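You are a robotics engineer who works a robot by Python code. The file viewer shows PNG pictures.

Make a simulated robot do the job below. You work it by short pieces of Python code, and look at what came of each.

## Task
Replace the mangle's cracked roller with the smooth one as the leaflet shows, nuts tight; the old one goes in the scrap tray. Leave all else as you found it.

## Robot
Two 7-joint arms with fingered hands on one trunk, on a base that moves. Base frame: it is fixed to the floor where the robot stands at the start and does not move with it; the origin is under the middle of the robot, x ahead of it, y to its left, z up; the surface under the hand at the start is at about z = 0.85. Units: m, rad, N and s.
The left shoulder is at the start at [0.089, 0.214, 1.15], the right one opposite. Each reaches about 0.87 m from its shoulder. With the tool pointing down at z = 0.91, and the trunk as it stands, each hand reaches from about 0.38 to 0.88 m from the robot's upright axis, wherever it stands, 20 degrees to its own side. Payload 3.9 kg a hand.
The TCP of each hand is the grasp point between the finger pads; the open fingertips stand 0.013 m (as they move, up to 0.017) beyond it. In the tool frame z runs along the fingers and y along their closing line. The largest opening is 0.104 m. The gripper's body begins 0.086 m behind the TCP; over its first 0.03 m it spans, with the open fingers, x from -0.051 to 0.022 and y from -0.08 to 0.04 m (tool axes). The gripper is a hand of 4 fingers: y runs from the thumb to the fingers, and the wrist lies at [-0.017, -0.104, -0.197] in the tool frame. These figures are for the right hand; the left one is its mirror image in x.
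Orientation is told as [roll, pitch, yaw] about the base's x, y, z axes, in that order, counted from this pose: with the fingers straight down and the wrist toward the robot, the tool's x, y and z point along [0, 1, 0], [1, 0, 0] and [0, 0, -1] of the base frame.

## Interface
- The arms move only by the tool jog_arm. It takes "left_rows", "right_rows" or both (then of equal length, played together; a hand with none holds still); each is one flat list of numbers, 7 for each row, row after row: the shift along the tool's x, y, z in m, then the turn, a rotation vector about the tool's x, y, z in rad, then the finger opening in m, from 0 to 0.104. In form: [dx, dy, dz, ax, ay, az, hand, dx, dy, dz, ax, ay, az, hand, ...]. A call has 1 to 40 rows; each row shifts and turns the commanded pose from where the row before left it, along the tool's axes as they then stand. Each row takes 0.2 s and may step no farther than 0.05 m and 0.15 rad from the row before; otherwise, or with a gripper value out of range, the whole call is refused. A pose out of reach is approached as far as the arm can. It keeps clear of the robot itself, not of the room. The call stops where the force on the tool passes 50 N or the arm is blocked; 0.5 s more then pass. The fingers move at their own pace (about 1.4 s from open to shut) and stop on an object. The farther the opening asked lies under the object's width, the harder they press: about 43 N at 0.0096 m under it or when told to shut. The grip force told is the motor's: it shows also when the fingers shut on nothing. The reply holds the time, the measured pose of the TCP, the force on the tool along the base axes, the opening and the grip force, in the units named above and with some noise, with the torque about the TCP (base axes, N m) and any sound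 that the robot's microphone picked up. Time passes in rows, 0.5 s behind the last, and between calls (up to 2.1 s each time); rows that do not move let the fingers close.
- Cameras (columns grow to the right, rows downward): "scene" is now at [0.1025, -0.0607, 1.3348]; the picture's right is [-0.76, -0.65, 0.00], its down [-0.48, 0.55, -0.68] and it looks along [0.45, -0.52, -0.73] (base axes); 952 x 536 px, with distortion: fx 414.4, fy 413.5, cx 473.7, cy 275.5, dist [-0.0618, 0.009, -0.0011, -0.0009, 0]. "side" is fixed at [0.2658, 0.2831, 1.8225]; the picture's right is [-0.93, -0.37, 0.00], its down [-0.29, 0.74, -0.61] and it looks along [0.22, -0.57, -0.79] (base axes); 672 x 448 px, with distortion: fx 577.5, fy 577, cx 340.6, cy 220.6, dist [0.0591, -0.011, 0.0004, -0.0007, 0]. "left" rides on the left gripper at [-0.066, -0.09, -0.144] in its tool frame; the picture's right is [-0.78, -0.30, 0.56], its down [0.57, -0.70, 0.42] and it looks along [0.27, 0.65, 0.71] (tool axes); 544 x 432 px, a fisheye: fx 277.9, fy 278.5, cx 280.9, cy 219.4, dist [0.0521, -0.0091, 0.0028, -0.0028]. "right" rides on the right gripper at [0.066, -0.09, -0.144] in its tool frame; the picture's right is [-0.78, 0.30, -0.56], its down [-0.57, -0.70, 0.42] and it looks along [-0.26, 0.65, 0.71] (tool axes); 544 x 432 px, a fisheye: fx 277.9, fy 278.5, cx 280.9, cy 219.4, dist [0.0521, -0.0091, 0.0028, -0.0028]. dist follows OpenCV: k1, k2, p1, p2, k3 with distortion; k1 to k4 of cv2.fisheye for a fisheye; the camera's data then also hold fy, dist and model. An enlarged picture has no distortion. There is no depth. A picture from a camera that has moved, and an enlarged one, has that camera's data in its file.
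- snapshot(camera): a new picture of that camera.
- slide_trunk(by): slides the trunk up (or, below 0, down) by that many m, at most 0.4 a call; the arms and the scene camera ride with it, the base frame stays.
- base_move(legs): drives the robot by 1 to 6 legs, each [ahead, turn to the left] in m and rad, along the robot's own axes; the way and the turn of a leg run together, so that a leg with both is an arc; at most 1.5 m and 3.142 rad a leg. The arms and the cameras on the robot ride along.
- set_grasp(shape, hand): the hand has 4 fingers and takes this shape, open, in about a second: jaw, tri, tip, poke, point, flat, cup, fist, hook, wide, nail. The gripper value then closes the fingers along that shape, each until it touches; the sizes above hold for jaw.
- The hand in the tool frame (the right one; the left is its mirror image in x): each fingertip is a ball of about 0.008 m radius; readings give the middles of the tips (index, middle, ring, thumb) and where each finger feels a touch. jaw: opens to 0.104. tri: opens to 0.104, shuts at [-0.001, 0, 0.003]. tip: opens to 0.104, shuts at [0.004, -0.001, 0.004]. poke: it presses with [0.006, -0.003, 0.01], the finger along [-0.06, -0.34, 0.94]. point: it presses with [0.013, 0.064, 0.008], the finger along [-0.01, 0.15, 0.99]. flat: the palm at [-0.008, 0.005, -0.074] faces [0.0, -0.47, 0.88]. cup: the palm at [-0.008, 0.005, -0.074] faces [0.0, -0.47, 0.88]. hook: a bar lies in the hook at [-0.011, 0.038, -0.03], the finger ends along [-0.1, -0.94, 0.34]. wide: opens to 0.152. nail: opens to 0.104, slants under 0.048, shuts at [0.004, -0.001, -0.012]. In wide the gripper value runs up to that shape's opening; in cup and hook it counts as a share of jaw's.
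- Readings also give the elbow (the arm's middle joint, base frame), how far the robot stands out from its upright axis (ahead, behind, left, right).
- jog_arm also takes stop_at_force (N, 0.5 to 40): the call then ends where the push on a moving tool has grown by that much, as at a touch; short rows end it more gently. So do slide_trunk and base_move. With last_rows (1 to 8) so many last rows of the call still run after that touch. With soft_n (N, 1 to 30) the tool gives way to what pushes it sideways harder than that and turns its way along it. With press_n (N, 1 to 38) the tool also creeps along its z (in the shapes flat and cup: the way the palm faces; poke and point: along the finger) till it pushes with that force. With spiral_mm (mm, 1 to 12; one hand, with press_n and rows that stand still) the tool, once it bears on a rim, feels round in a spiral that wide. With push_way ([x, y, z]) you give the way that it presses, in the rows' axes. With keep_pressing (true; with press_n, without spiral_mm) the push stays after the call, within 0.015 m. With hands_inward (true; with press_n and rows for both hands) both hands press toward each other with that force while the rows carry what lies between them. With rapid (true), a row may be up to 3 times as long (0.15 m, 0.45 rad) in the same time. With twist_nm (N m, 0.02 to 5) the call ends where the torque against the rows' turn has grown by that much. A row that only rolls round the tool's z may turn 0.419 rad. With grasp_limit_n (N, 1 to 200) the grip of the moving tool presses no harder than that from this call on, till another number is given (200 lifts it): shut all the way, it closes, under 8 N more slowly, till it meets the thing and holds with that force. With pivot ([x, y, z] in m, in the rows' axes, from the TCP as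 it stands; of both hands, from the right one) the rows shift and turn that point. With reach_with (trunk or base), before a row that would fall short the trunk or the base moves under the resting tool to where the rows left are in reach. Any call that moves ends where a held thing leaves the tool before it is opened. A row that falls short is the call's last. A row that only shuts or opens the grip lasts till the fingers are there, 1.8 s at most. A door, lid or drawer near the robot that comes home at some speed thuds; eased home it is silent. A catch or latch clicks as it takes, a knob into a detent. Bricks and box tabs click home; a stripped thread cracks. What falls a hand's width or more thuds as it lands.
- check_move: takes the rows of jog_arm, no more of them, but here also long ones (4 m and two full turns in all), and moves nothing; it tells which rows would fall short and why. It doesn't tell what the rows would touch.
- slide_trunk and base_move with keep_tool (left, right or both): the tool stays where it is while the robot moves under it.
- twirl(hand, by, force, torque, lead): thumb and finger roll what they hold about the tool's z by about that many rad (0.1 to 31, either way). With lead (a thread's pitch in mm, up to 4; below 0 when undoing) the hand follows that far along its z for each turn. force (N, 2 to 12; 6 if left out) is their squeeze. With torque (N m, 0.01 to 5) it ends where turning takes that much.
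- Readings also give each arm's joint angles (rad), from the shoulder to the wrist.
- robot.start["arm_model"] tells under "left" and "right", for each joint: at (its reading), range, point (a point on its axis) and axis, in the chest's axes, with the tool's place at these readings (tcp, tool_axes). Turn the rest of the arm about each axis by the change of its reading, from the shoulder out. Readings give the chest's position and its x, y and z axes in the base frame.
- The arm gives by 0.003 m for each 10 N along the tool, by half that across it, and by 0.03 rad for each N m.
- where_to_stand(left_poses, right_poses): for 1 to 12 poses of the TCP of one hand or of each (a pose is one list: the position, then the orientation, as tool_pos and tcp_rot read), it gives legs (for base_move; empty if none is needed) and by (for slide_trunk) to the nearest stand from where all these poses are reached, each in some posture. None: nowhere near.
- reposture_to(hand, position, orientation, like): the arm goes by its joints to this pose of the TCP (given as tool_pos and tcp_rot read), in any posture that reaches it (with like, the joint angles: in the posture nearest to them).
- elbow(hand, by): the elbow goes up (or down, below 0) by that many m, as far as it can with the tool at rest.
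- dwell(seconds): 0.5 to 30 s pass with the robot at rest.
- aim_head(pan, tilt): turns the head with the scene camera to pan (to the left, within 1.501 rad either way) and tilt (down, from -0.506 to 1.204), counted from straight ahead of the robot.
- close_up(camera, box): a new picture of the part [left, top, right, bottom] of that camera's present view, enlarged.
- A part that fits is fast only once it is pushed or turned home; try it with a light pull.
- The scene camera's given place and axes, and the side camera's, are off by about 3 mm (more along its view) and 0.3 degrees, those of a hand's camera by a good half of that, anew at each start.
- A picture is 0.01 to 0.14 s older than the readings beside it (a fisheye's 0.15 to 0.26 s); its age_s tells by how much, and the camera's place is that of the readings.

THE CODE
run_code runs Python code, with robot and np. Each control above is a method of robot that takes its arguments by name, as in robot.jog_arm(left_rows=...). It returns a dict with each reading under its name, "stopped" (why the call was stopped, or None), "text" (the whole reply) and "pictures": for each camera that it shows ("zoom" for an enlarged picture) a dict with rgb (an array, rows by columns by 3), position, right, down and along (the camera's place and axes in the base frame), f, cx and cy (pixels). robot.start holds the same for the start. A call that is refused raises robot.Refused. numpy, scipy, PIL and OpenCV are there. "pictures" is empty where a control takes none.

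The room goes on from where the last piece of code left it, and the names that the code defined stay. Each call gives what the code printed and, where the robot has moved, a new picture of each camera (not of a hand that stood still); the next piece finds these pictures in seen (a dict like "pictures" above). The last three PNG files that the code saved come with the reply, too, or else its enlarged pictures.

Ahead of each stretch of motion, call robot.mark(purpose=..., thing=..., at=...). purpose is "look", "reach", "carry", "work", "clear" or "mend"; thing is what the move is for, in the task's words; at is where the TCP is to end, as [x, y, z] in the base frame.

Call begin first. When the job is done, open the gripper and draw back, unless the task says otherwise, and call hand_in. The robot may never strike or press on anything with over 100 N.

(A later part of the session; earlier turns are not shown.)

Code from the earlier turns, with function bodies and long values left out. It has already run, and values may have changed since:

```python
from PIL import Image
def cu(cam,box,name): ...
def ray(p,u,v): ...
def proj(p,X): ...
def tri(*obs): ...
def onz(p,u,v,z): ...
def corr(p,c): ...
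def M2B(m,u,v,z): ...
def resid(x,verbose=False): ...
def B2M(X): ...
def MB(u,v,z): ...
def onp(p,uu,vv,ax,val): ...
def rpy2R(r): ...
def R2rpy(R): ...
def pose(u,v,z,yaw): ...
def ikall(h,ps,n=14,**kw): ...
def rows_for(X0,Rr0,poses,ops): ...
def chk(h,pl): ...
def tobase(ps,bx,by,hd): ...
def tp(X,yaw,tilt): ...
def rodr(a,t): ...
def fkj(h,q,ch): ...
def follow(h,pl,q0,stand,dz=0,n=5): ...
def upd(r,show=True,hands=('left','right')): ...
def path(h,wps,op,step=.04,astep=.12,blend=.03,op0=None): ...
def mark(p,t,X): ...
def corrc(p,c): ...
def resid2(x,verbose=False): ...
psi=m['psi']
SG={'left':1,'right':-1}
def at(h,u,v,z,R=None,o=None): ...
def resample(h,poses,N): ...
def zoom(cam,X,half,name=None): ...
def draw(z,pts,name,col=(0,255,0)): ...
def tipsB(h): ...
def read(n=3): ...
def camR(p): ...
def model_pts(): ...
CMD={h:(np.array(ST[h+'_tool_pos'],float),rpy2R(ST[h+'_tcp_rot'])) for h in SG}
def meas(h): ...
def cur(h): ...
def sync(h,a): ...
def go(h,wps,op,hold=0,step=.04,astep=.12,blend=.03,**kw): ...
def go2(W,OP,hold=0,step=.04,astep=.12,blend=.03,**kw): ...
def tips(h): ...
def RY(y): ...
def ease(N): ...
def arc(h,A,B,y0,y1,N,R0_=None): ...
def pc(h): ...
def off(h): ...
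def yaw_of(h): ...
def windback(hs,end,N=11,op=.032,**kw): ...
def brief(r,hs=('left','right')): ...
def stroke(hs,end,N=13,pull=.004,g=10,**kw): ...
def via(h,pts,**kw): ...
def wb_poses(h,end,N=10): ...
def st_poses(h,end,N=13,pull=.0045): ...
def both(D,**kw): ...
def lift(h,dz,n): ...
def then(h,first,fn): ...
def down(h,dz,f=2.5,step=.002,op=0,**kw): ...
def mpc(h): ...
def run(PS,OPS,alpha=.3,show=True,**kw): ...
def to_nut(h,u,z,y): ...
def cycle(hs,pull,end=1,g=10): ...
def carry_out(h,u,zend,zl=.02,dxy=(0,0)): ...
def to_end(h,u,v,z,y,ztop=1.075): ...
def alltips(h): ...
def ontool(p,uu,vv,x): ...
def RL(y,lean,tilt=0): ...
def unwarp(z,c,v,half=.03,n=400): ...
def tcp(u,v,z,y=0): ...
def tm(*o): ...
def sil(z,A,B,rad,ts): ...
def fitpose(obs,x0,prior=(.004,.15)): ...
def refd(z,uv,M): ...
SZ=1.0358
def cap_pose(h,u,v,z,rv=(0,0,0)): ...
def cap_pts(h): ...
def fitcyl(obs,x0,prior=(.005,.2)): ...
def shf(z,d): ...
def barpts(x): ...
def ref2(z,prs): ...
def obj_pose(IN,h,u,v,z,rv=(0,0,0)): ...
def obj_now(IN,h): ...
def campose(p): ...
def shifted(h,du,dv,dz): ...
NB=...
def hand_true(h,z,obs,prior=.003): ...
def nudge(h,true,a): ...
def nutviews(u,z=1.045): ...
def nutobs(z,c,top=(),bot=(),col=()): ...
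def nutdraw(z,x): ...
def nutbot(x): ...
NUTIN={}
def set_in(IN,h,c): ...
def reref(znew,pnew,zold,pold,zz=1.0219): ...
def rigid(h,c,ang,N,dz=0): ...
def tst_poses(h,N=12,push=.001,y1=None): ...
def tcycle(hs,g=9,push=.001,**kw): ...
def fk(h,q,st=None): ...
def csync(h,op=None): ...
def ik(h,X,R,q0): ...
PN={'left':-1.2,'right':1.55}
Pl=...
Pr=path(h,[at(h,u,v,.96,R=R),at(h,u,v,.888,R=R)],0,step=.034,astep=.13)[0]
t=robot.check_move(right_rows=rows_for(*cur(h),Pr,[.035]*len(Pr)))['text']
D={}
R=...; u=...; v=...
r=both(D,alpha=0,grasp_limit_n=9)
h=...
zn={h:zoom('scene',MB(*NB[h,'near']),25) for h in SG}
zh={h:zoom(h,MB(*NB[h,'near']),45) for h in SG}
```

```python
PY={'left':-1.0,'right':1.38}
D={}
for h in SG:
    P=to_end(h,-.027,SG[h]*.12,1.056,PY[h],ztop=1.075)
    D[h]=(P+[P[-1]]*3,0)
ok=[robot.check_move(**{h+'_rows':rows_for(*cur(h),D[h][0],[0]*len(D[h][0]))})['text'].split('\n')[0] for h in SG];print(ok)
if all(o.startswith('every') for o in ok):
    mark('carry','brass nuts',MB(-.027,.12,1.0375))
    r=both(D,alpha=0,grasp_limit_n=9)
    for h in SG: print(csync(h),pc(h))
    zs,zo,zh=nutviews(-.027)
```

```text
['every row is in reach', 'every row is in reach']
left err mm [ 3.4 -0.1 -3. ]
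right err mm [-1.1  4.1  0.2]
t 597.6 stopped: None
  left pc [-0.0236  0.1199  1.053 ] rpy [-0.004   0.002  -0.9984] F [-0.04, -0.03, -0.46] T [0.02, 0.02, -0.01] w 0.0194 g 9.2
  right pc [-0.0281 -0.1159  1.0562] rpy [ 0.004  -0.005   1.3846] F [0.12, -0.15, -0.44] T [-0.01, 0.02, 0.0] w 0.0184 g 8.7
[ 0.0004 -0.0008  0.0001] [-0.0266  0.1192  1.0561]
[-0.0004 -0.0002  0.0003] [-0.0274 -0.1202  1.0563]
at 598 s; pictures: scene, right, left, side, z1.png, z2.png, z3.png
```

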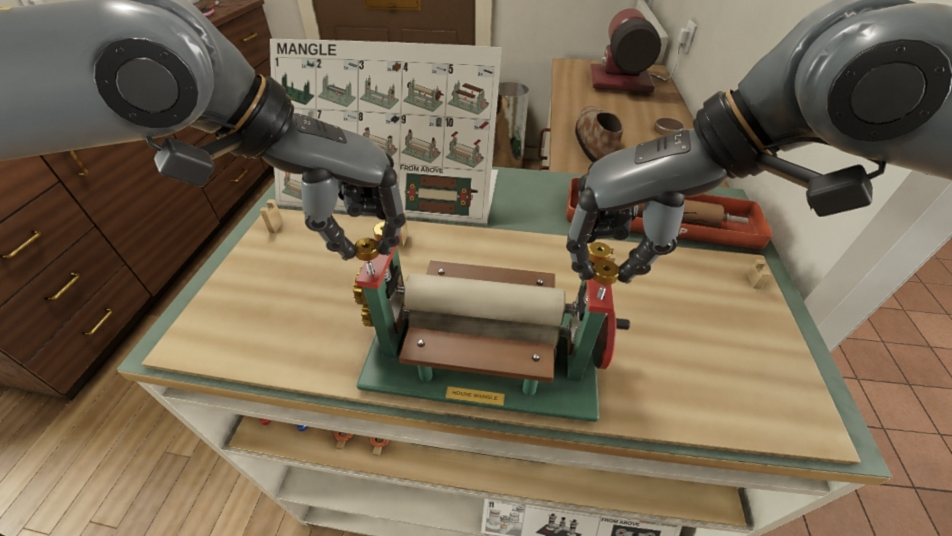

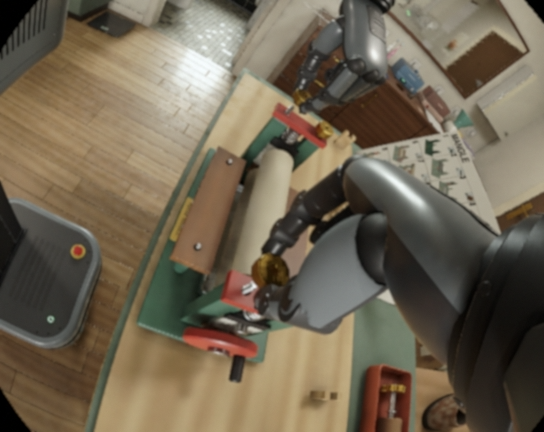

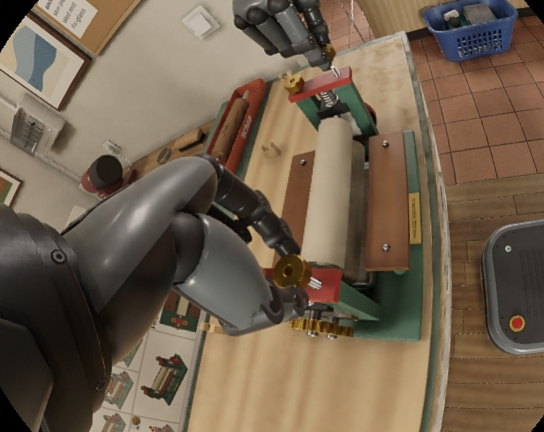

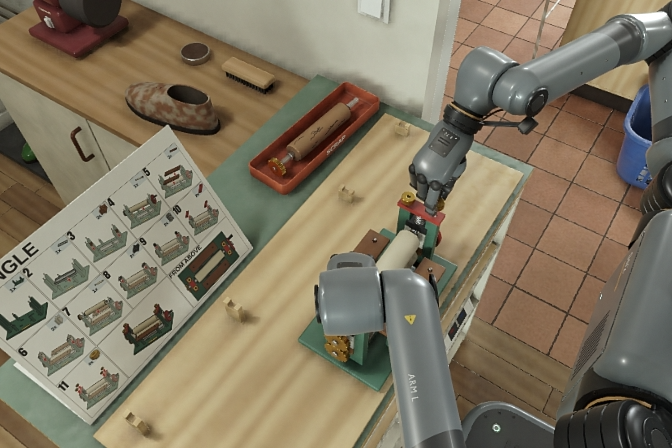

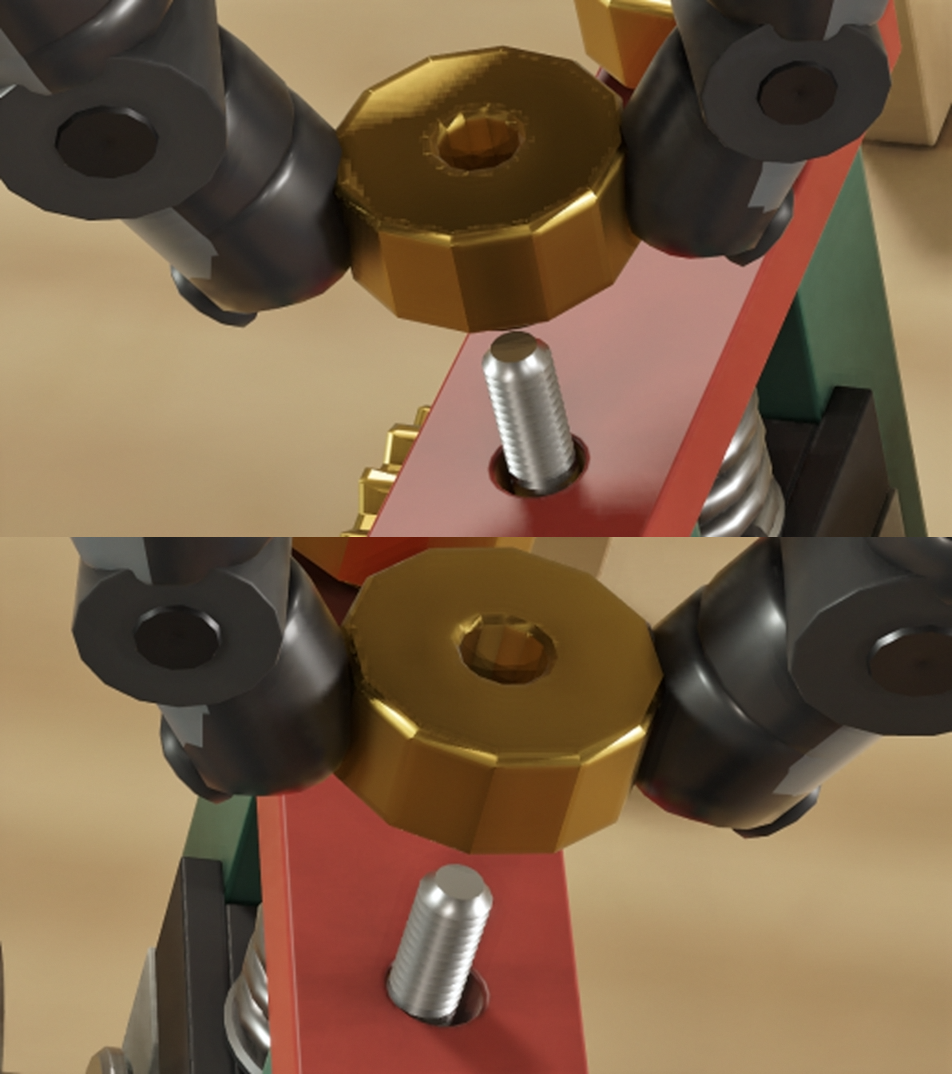

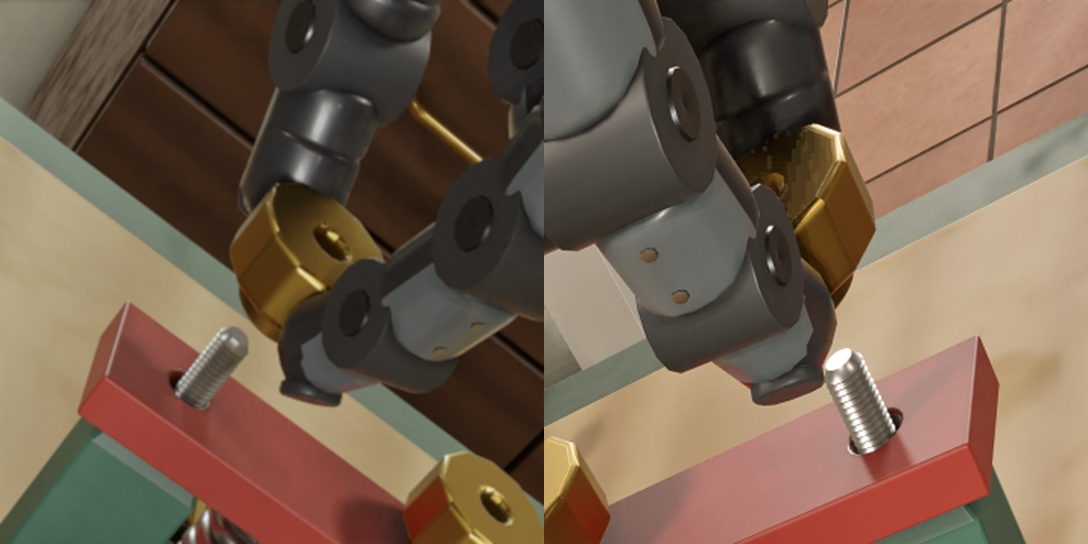

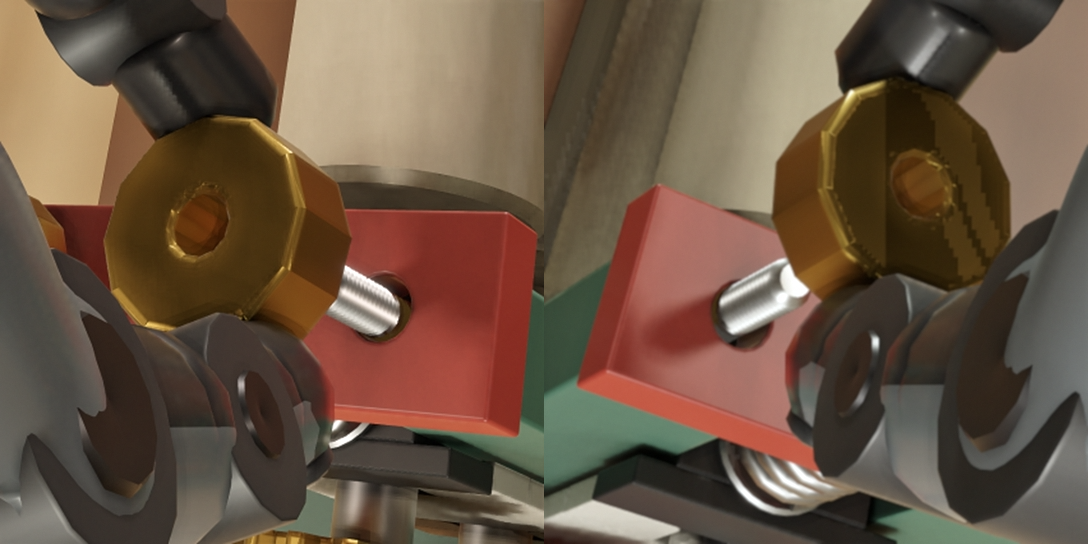

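```python
S=(-.027,.12,SZ)
a1=refd(zs['left'],(513,346),S);a2=refd(zo['left'],(236,335),S);a3=reref(zh['left'],(383,305),a1,(539,464))
ol=nutobs(a1,(479,139),[(385,235),(452,248),(531,237),(597,207)],[(353,280),(397,320),(468,332),(548,322),(613,284),(640,235)])+nutobs(a2,(332,242),[(263,203),(273,232),(298,269)],[(229,251),(238,281),(260,317)])+nutobs(a3,(198,220),[(256,121),(293,152),(302,208),(290,267)],[(335,181),(351,235),(337,296),(303,341)])
nl,e=fitcyl(ol,[-.026,.12,1.06,0,0]);print(nl,e,'bottom',nutbot(nl))
S=(-.027,-.12,SZ)
b1=refd(zs['right'],(460,344),S);b2=refd(zo['right'],(295,358),S);b3=reref(zh['right'],(743-544,316),b1,(441,989-537))
orr=nutobs(b1,(505,112),[(367,164),(414,205),(497,231),(581,225),(643,194)],[(336,238),(391,289),(473,316),(557,315),(620,285)])+nutobs(b2,None,[(294,133),(290,160),(272,199)],[(326,199),(332,230),(311,267)])
nr,e=fitcyl(orr,[-.027,-.12,1.06,0,0]);print(nr,e,'bottom',nutbot(nr))
orr+=nutobs(b3,(375,184),[(303,92),(280,131),(276,187),(296,241)],[(260,122),(232,161),(229,218),(248,270),(283,300)])
nr,e=fitcyl(orr,nr);print(nr,e,'bottom',nutbot(nr))
Image.fromarray(np.vstack([nutdraw(a1,nl),nutdraw(b1,nr)])).save('z1.png');Image.fromarray(np.hstack([nutdraw(a2,nl),nutdraw(b2,nr)])).save('z2.png');Image.fromarray(np.hstack([nutdraw(a3,nl),nutdraw(b3,nr)])).save('z3.png')
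```

```text
ref shift px [ 6.4 -3.4]
  ref shift px [0.9 2.4]
  ref shift px [ 9.3 -8.8]
[-0.0244  0.1201  1.0572  0.0337  0.0179] 0.3683148520157235 bottom [-0.0247  0.1206  1.0407]
  ref shift px [ 1.5 -3.2]
  ref shift px [ 2.7 -0.1]
  ref shift px [ 8.7 -9.2]
[-0.0271 -0.1176  1.0618 -0.0381  0.0493] 0.5226809795779188 bottom [-0.0279 -0.1183  1.0454]
[-0.0272 -0.1175  1.0621 -0.0403  0.0354] 0.44011169832883373 bottom [-0.0278 -0.1181  1.0457]
at 598 s; pictures: z1.png, z2.png, z3.png
```

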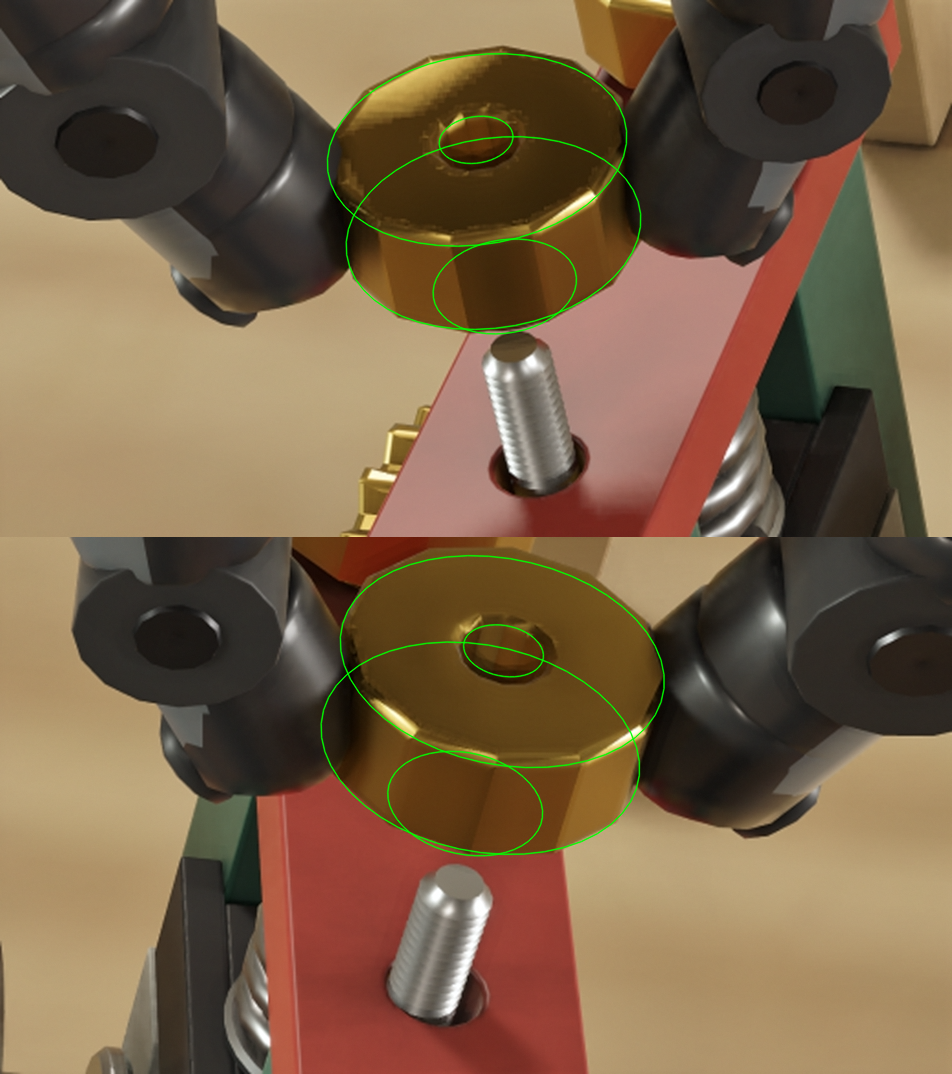

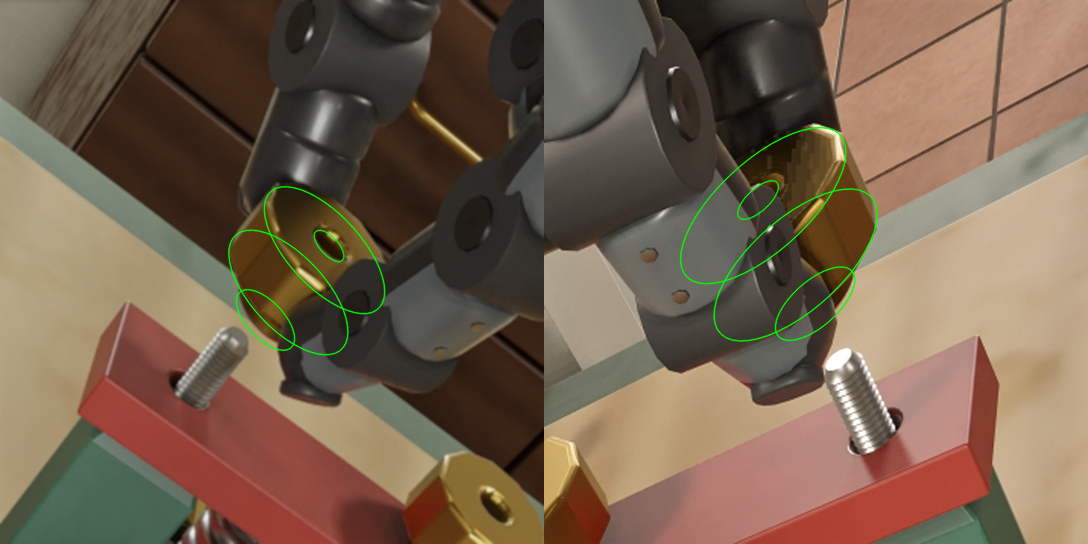

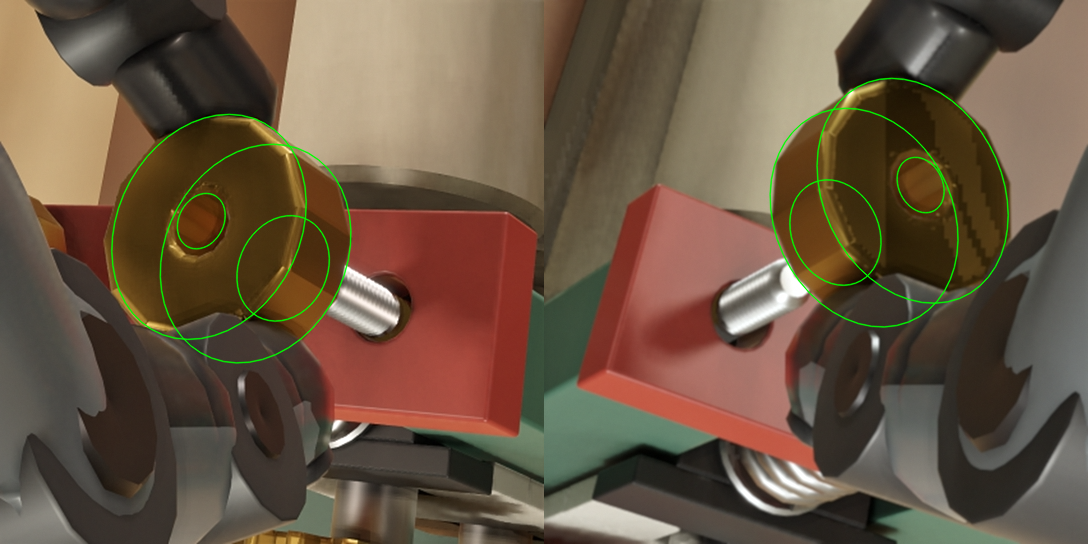

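```python
for h,c,off_ in (('left',[*nl[:3],.025,.01],np.array([.0012,.0002,-.0012])),('right',[*nr[:3],-.03,.02],np.array([0,.0014,0]))):
    c=np.array(c);c[:3]-=off_;set_in(NUTIN,h,c)
D={}
for h in SG:
    P=path(h,[obj_pose(NUTIN,h,-.027,SG[h]*.12,1.055)],0,step=.003,astep=.02)[0]
    D[h]=(P+[P[-1]],0)
mark('carry','brass nuts',MB(-.027,.12,1.0375))
r=both(D,alpha=0,stop_at_force=2.5)
zs,zo,zh=nutviews(-.027,1.042)
```

```text
left err mm [ 1.9  0.8 -1.3]
right err mm [1.7 2.4 1.3]
t 598.9 stopped: None
  left pc [-0.0261  0.1202  1.0514] rpy [-0.005  -0.021  -0.9964] F [0.6, 0.4, 0.0] T [-0.01, 0.03, 0.0] w 0.0194 g 9.1
  right pc [-0.0253 -0.1187  1.0504] rpy [-0.011  -0.03    1.3836] F [0.6, -0.8, 0.1] T [0.03, -0.01, 0.05] w 0.0181 g 9.3
at 599 s; pictures: scene, right, side, z1.png, z2.png, z3.png
```

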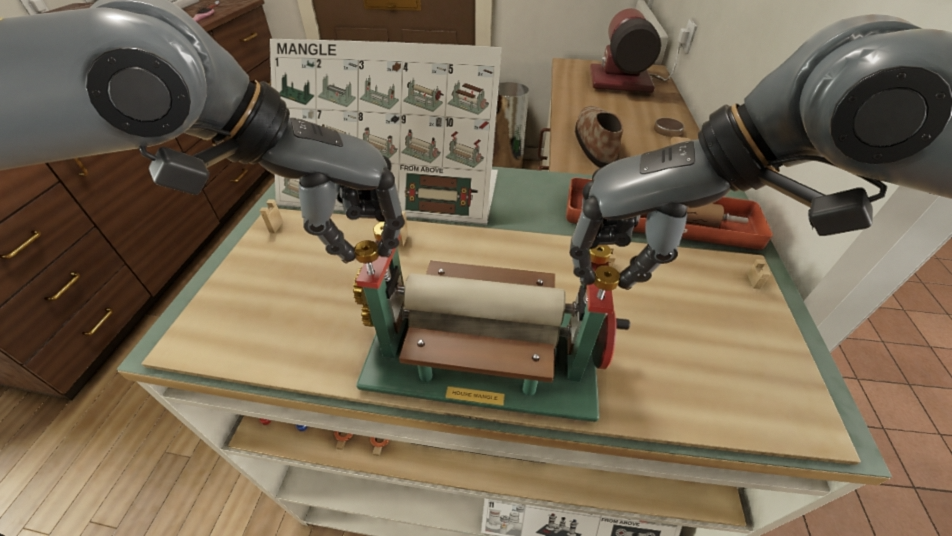

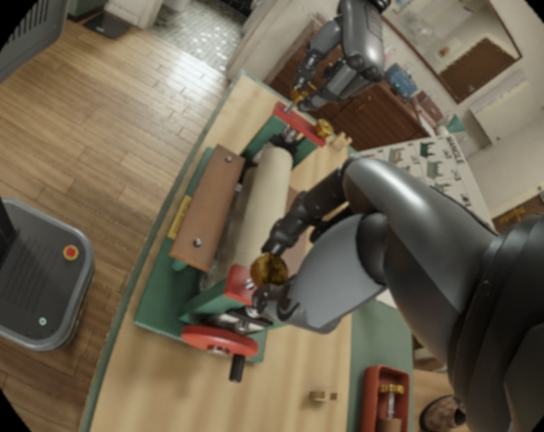

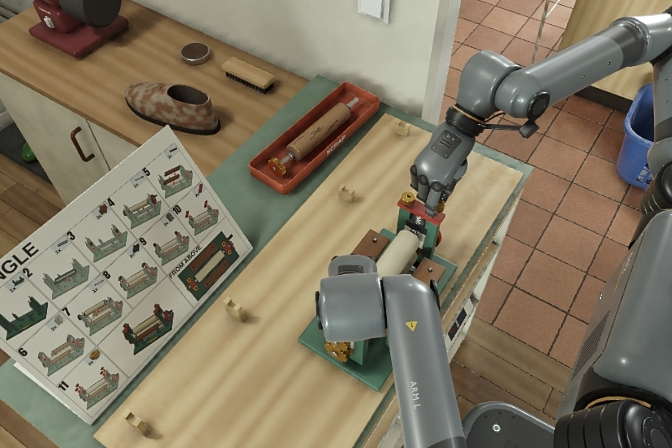

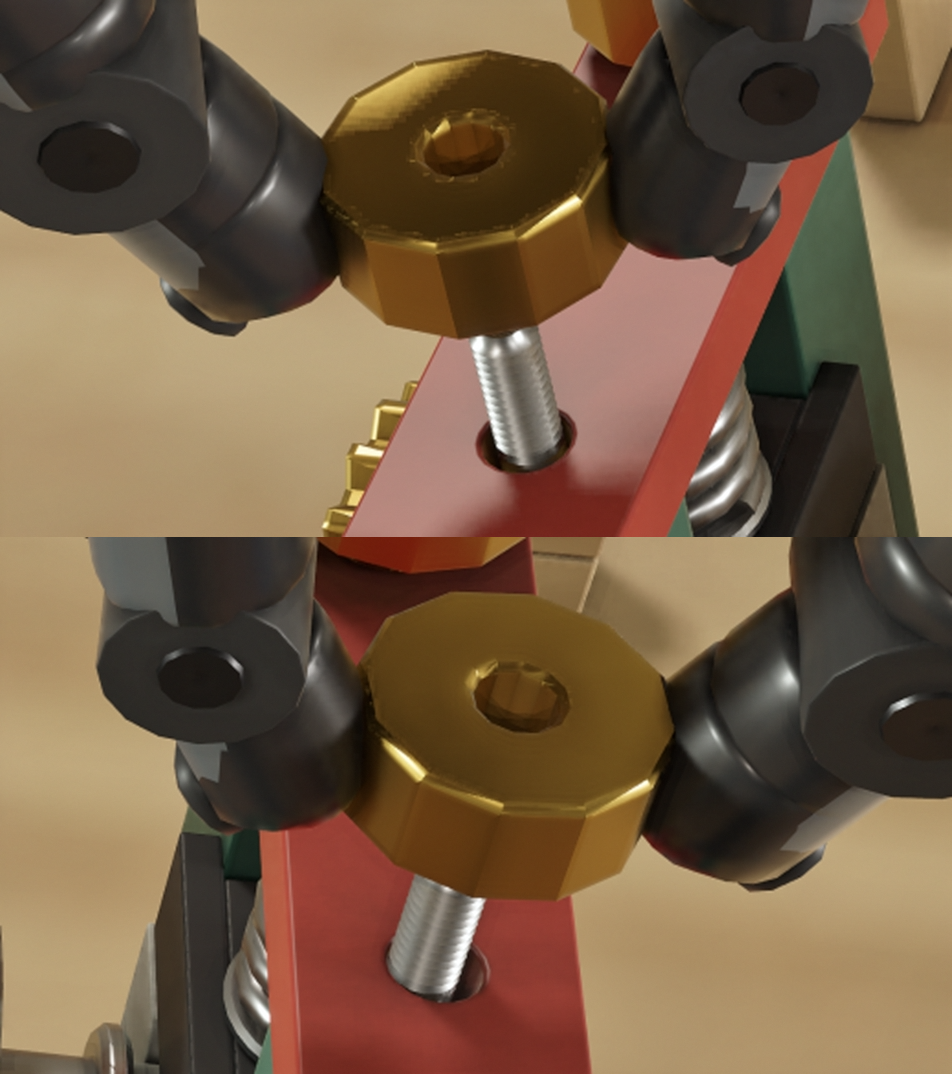

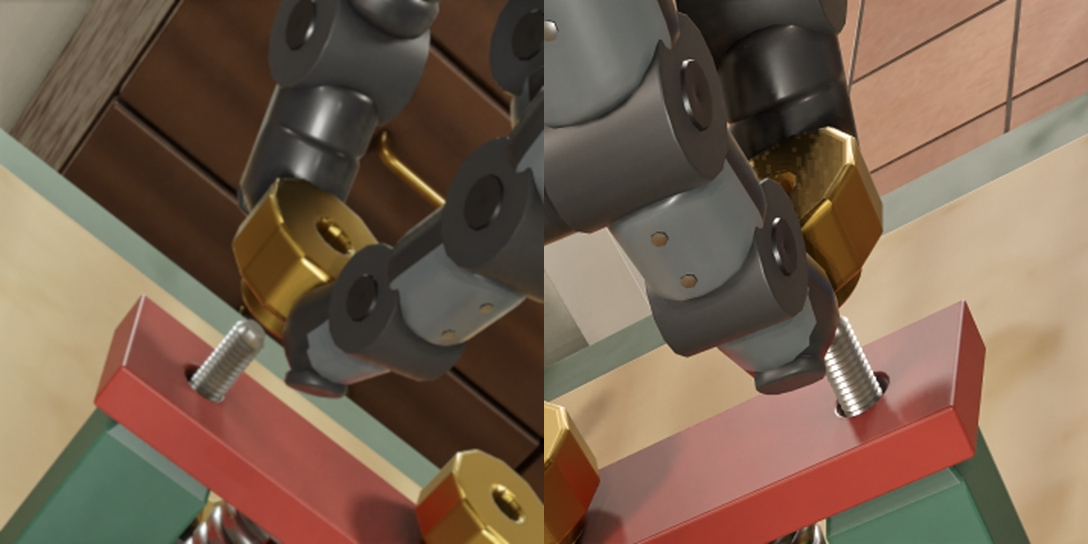

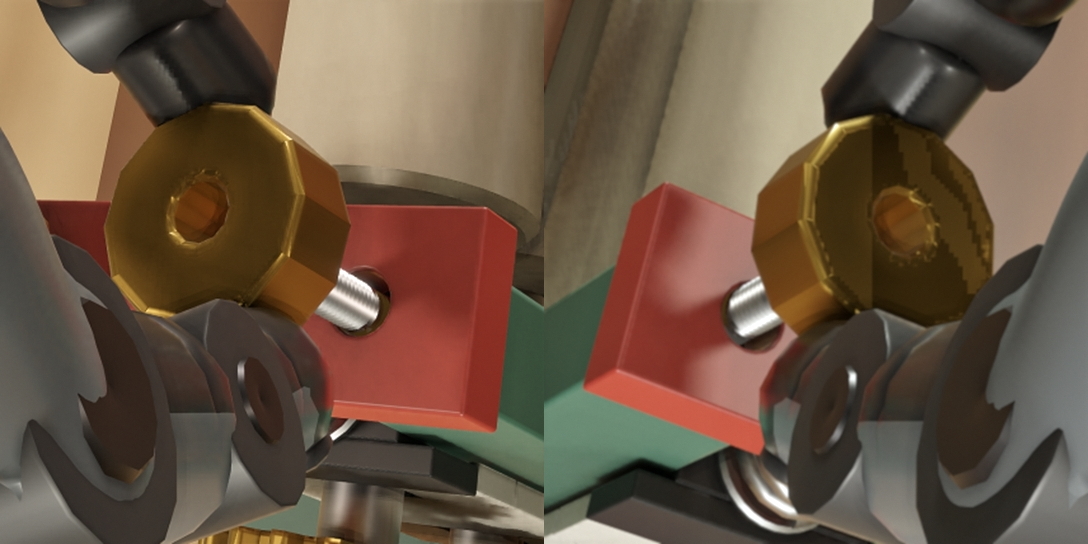

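```python
c1=reref(zs['left'],(526,440),a1,(539,464));c2=refd(zo['left'],(251,328),(-.027,.12,SZ));c3=reref(zh['left'],(363,300),a3,(383,305))
ol=nutobs(c1,(463,145),[(368,240),(436,253),(516,241),(581,209)],[(340,284),(385,325),(457,338),(536,325),(601,286),(628,237)])+nutobs(c2,(335,236),[(264,199),(275,228),(301,264)],[(232,247),(241,278),(264,313)])+nutobs(c3,(198,206),[(256,107),(293,138),(302,194),(290,253)],[(335,167),(350,222),(336,282),(302,327)])
nl,e=fitcyl(ol,[-.026,.12,1.055,0,0]);print(nl,e,'bottom',nutbot(nl))
d1=reref(zs['right'],(441,966-537),b1,(441,989-537));d2=reref(zo['right'],(964-544,300),b2,(979-544,336));d3=reref(zh['right'],(665-544,183),b3,(657-544,185))
orr=nutobs(d1,(520,695-537),[(381,746-537),(423,787-537),(504,814-537),(588,811-537),(650,781-537)],[(343,816-537),(396,868-537),(475,897-537),(558,899-537),(622,870-537)])+nutobs(d2,None,[(307,137),(303,164),(283,202)],[(336,203),(340,233),(318,269)])+nutobs(d3,(904-544,222),[(836-544,128),(810-544,166),(805-544,221),(823-544,275)],[(790-544,156),(758-544,194),(753-544,251),(770-544,304),(804-544,337)])
nr,e=fitcyl(orr,[-.027,-.12,1.055,0,0]);print(nr,e,'bottom',nutbot(nr))
```

```text
ref shift px [ 4.9 -3.3]
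  ref shift px [4.5 8.7]
  ref shift px [  1.8 -11.1]
[-0.0266  0.1194  1.056   0.0437  0.0074] 0.3104297367813728 bottom [-0.0267  0.1202  1.0395]
  ref shift px [ 0.  -2.4]
  ref shift px [ -2.  -10.9]
  ref shift px [ 19.1 -12.2]
[-0.0269 -0.1203  1.0542 -0.0435  0.0586] 0.3998677183652054 bottom [-0.0279 -0.1211  1.0377]
at 599 s; pictures: none, as the robot has not moved
```

```python
D={}
for h,(du,dv,dz) in (('left',(0,.0002,.0145)),('right',(.0005,.0008,.0125))):
    D[h]=([shifted(h,du,dv,-z*dz) for z in (.05,.17,.3,.45,.62,.78,.92,1)],0)
r=both(D,alpha=0,stop_at_force=2.8)
for h in SG: print(h,csync(h),'cmd',pc(h))
zs,zo,zh=nutviews(-.027,1.038)
```

```text
left err mm [1.4 1.9 0.1]
right err mm [0.6 1.4 0.1]
t 601.2 stopped: stopped in row 8 (right hand): the force on the tool changed by as much as was asked; the commanded pose now lies on the row's line, as far along as the tool got
  left pc [-0.0266  0.1214  1.0412] rpy [-0.005  -0.021  -0.9964] F [1.3, -0.4, -0.1] T [0.02, -0.02, 0.01] w 0.0197 g 9.0
  right pc [-0.026  -0.1189  1.0368] rpy [-0.011  -0.03    1.3856] F [0.8, 1.0, -2.6] T [0.04, 0.04, 0.07] w 0.0178 g 8.9
left [ 0.0008 -0.0002 -0.0012] cmd [-0.0271  0.1194  1.0399]
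right [-0.0001 -0.0003  0.0011] cmd [-0.0266 -0.1206  1.0378]
at 601 s; pictures: scene, right, left, side, z1.png, z2.png, z3.png
```

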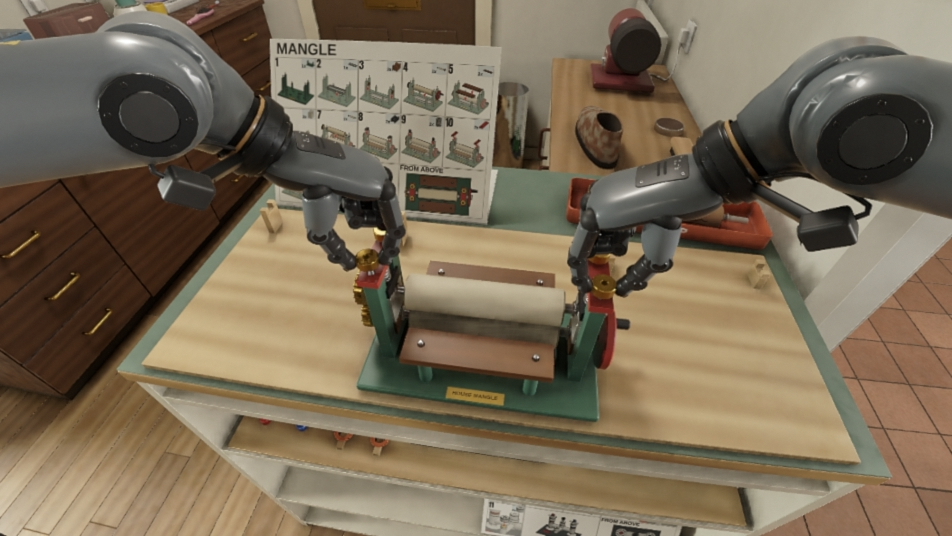

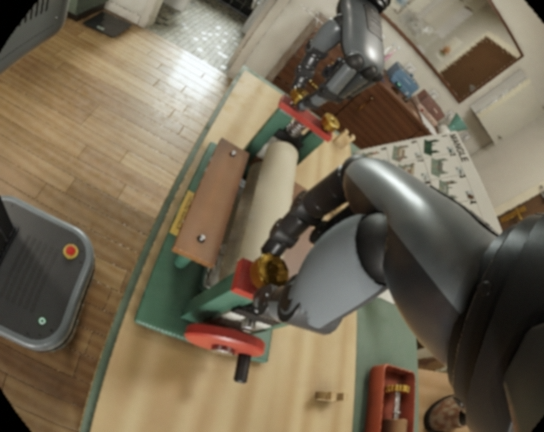

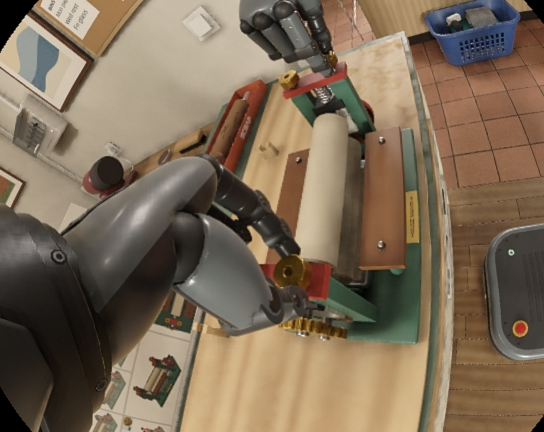

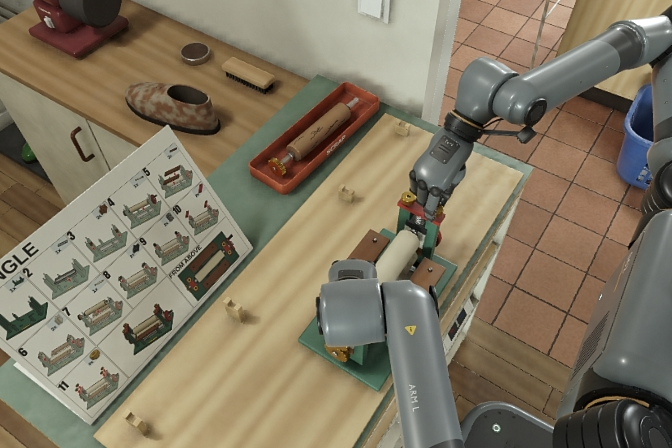

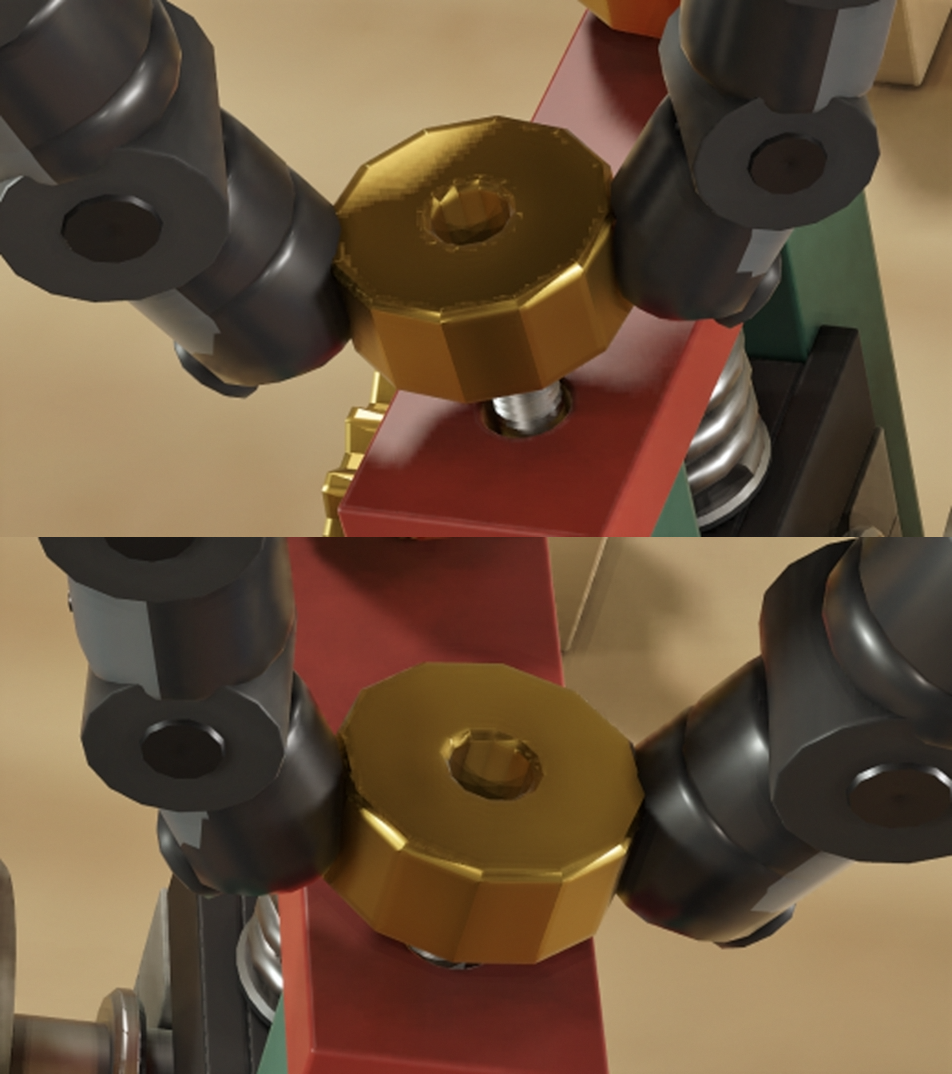

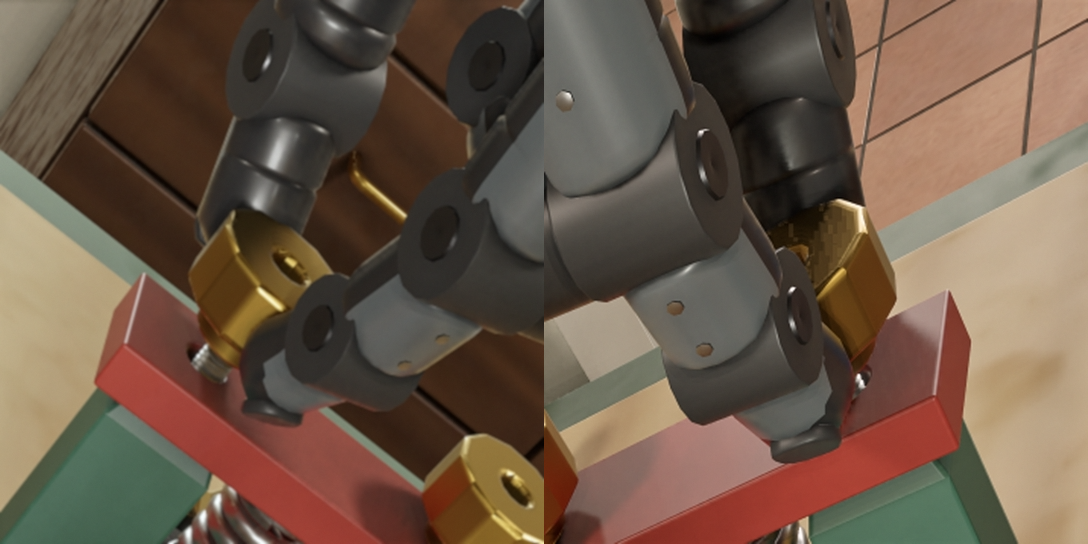

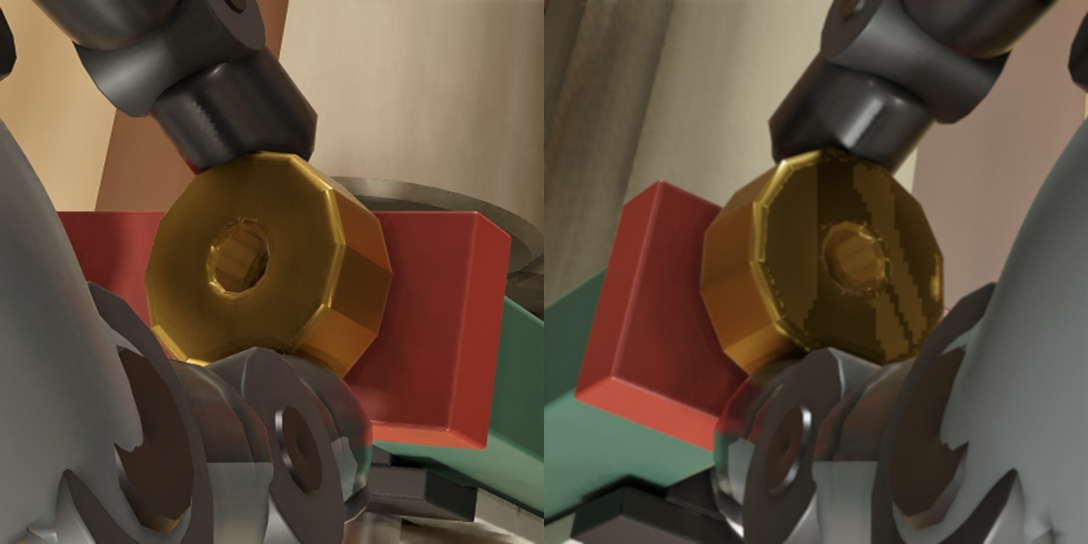

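```python
NUT={'left':np.array([-.0268,.1203]),'right':np.array([-.0267,-.1203])};ZG={'left':1.037,'right':1.0372};TURN={'left':0.,'right':0.}
YR={'left':(-3.4,-.95),'right':(1.25,3.7)}
mark('work','brass nuts',MB(-.027,-.12,1.037))
Pw=wb_poses('right',1)
print(robot.check_move(right_rows=rows_for(*cur('right'),Pw,[.032]*len(Pw)))['text'].split('\n')[0])
r=both({'right':(Pw,.032),'left':([shifted('left',0,0,-.0022*min(1,(k+1)/6)) for k in range(len(Pw))],0)},rapid=True,alpha=0,show=False,grasp_limit_n=9);brief(r)
assert abs(yaw_of('right')-((R2rpy(meas('right')[1])[2]-psi)%(2*np.pi)))<.05
D={}
for h in SG:
    dy=YR[h][0]-yaw_of(h);P=rigid(h,NUT[h],dy,18);TURN[h]+=dy
    D[h]=([cur(h)]*3+P+[P[-1]],0)
keep={h:D[h][0][-1] for h in SG}
r=both({'right':([cur('right')],0)},alpha=0,grasp_limit_n=9,show=False);brief(r,['right'])
D={h:(D[h][0][1:],0) for h in SG}
r=both(D,press_n=3,grasp_limit_n=9)
for h in SG:
    CMD[h]=keep[h];print(h,csync(h),pc(h))
zs,zo,zh=nutviews(-.027,1.036)
```

```text
every row is in reach
left turns 0.00 pc [-0.0263  0.1187  1.0383] F [3.3, 2.8, 2.6] Tz -0.03 w 0.0208 g 8.6 
right turns 0.00 pc [-0.0265 -0.1204  1.0367] F [-1.1, -1.1, -0.5] Tz -0.03 w 0.0315 g 0.1 
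right turns -0.39 pc [-0.0265 -0.1207  1.0367] F [-0.35, -0.46, -0.21] Tz -0.03 w 0.0198 g 8.8 
left err mm [-0.2 -0.8 -0.4]
right err mm [-0.8  1.  -3.2]
t 610.7 stopped: None
  left pc [-0.0274  0.1204  1.0373] rpy [ 0.002  -0.03    2.8796] F [3.1, 0.8, 2.2] T [0.01, -0.01, 0.03] w 0.0207 g 8.9
  right pc [-0.0275 -0.1193  1.034 ] rpy [ 0.004  -0.002   1.2476] F [-2.0, 0.8, 2.9] T [0.05, 0.02, 0.02] w 0.018 g 8.5
left [-0.0016 -0.0011 -0.0017] [-0.0287  0.1201  1.0361]
right [ 0.0008 -0.0001 -0.0032] [-0.0259 -0.1204  1.034 ]
at 611 s; pictures: scene, right, left, side, z1.png, z2.png, z3.png
```

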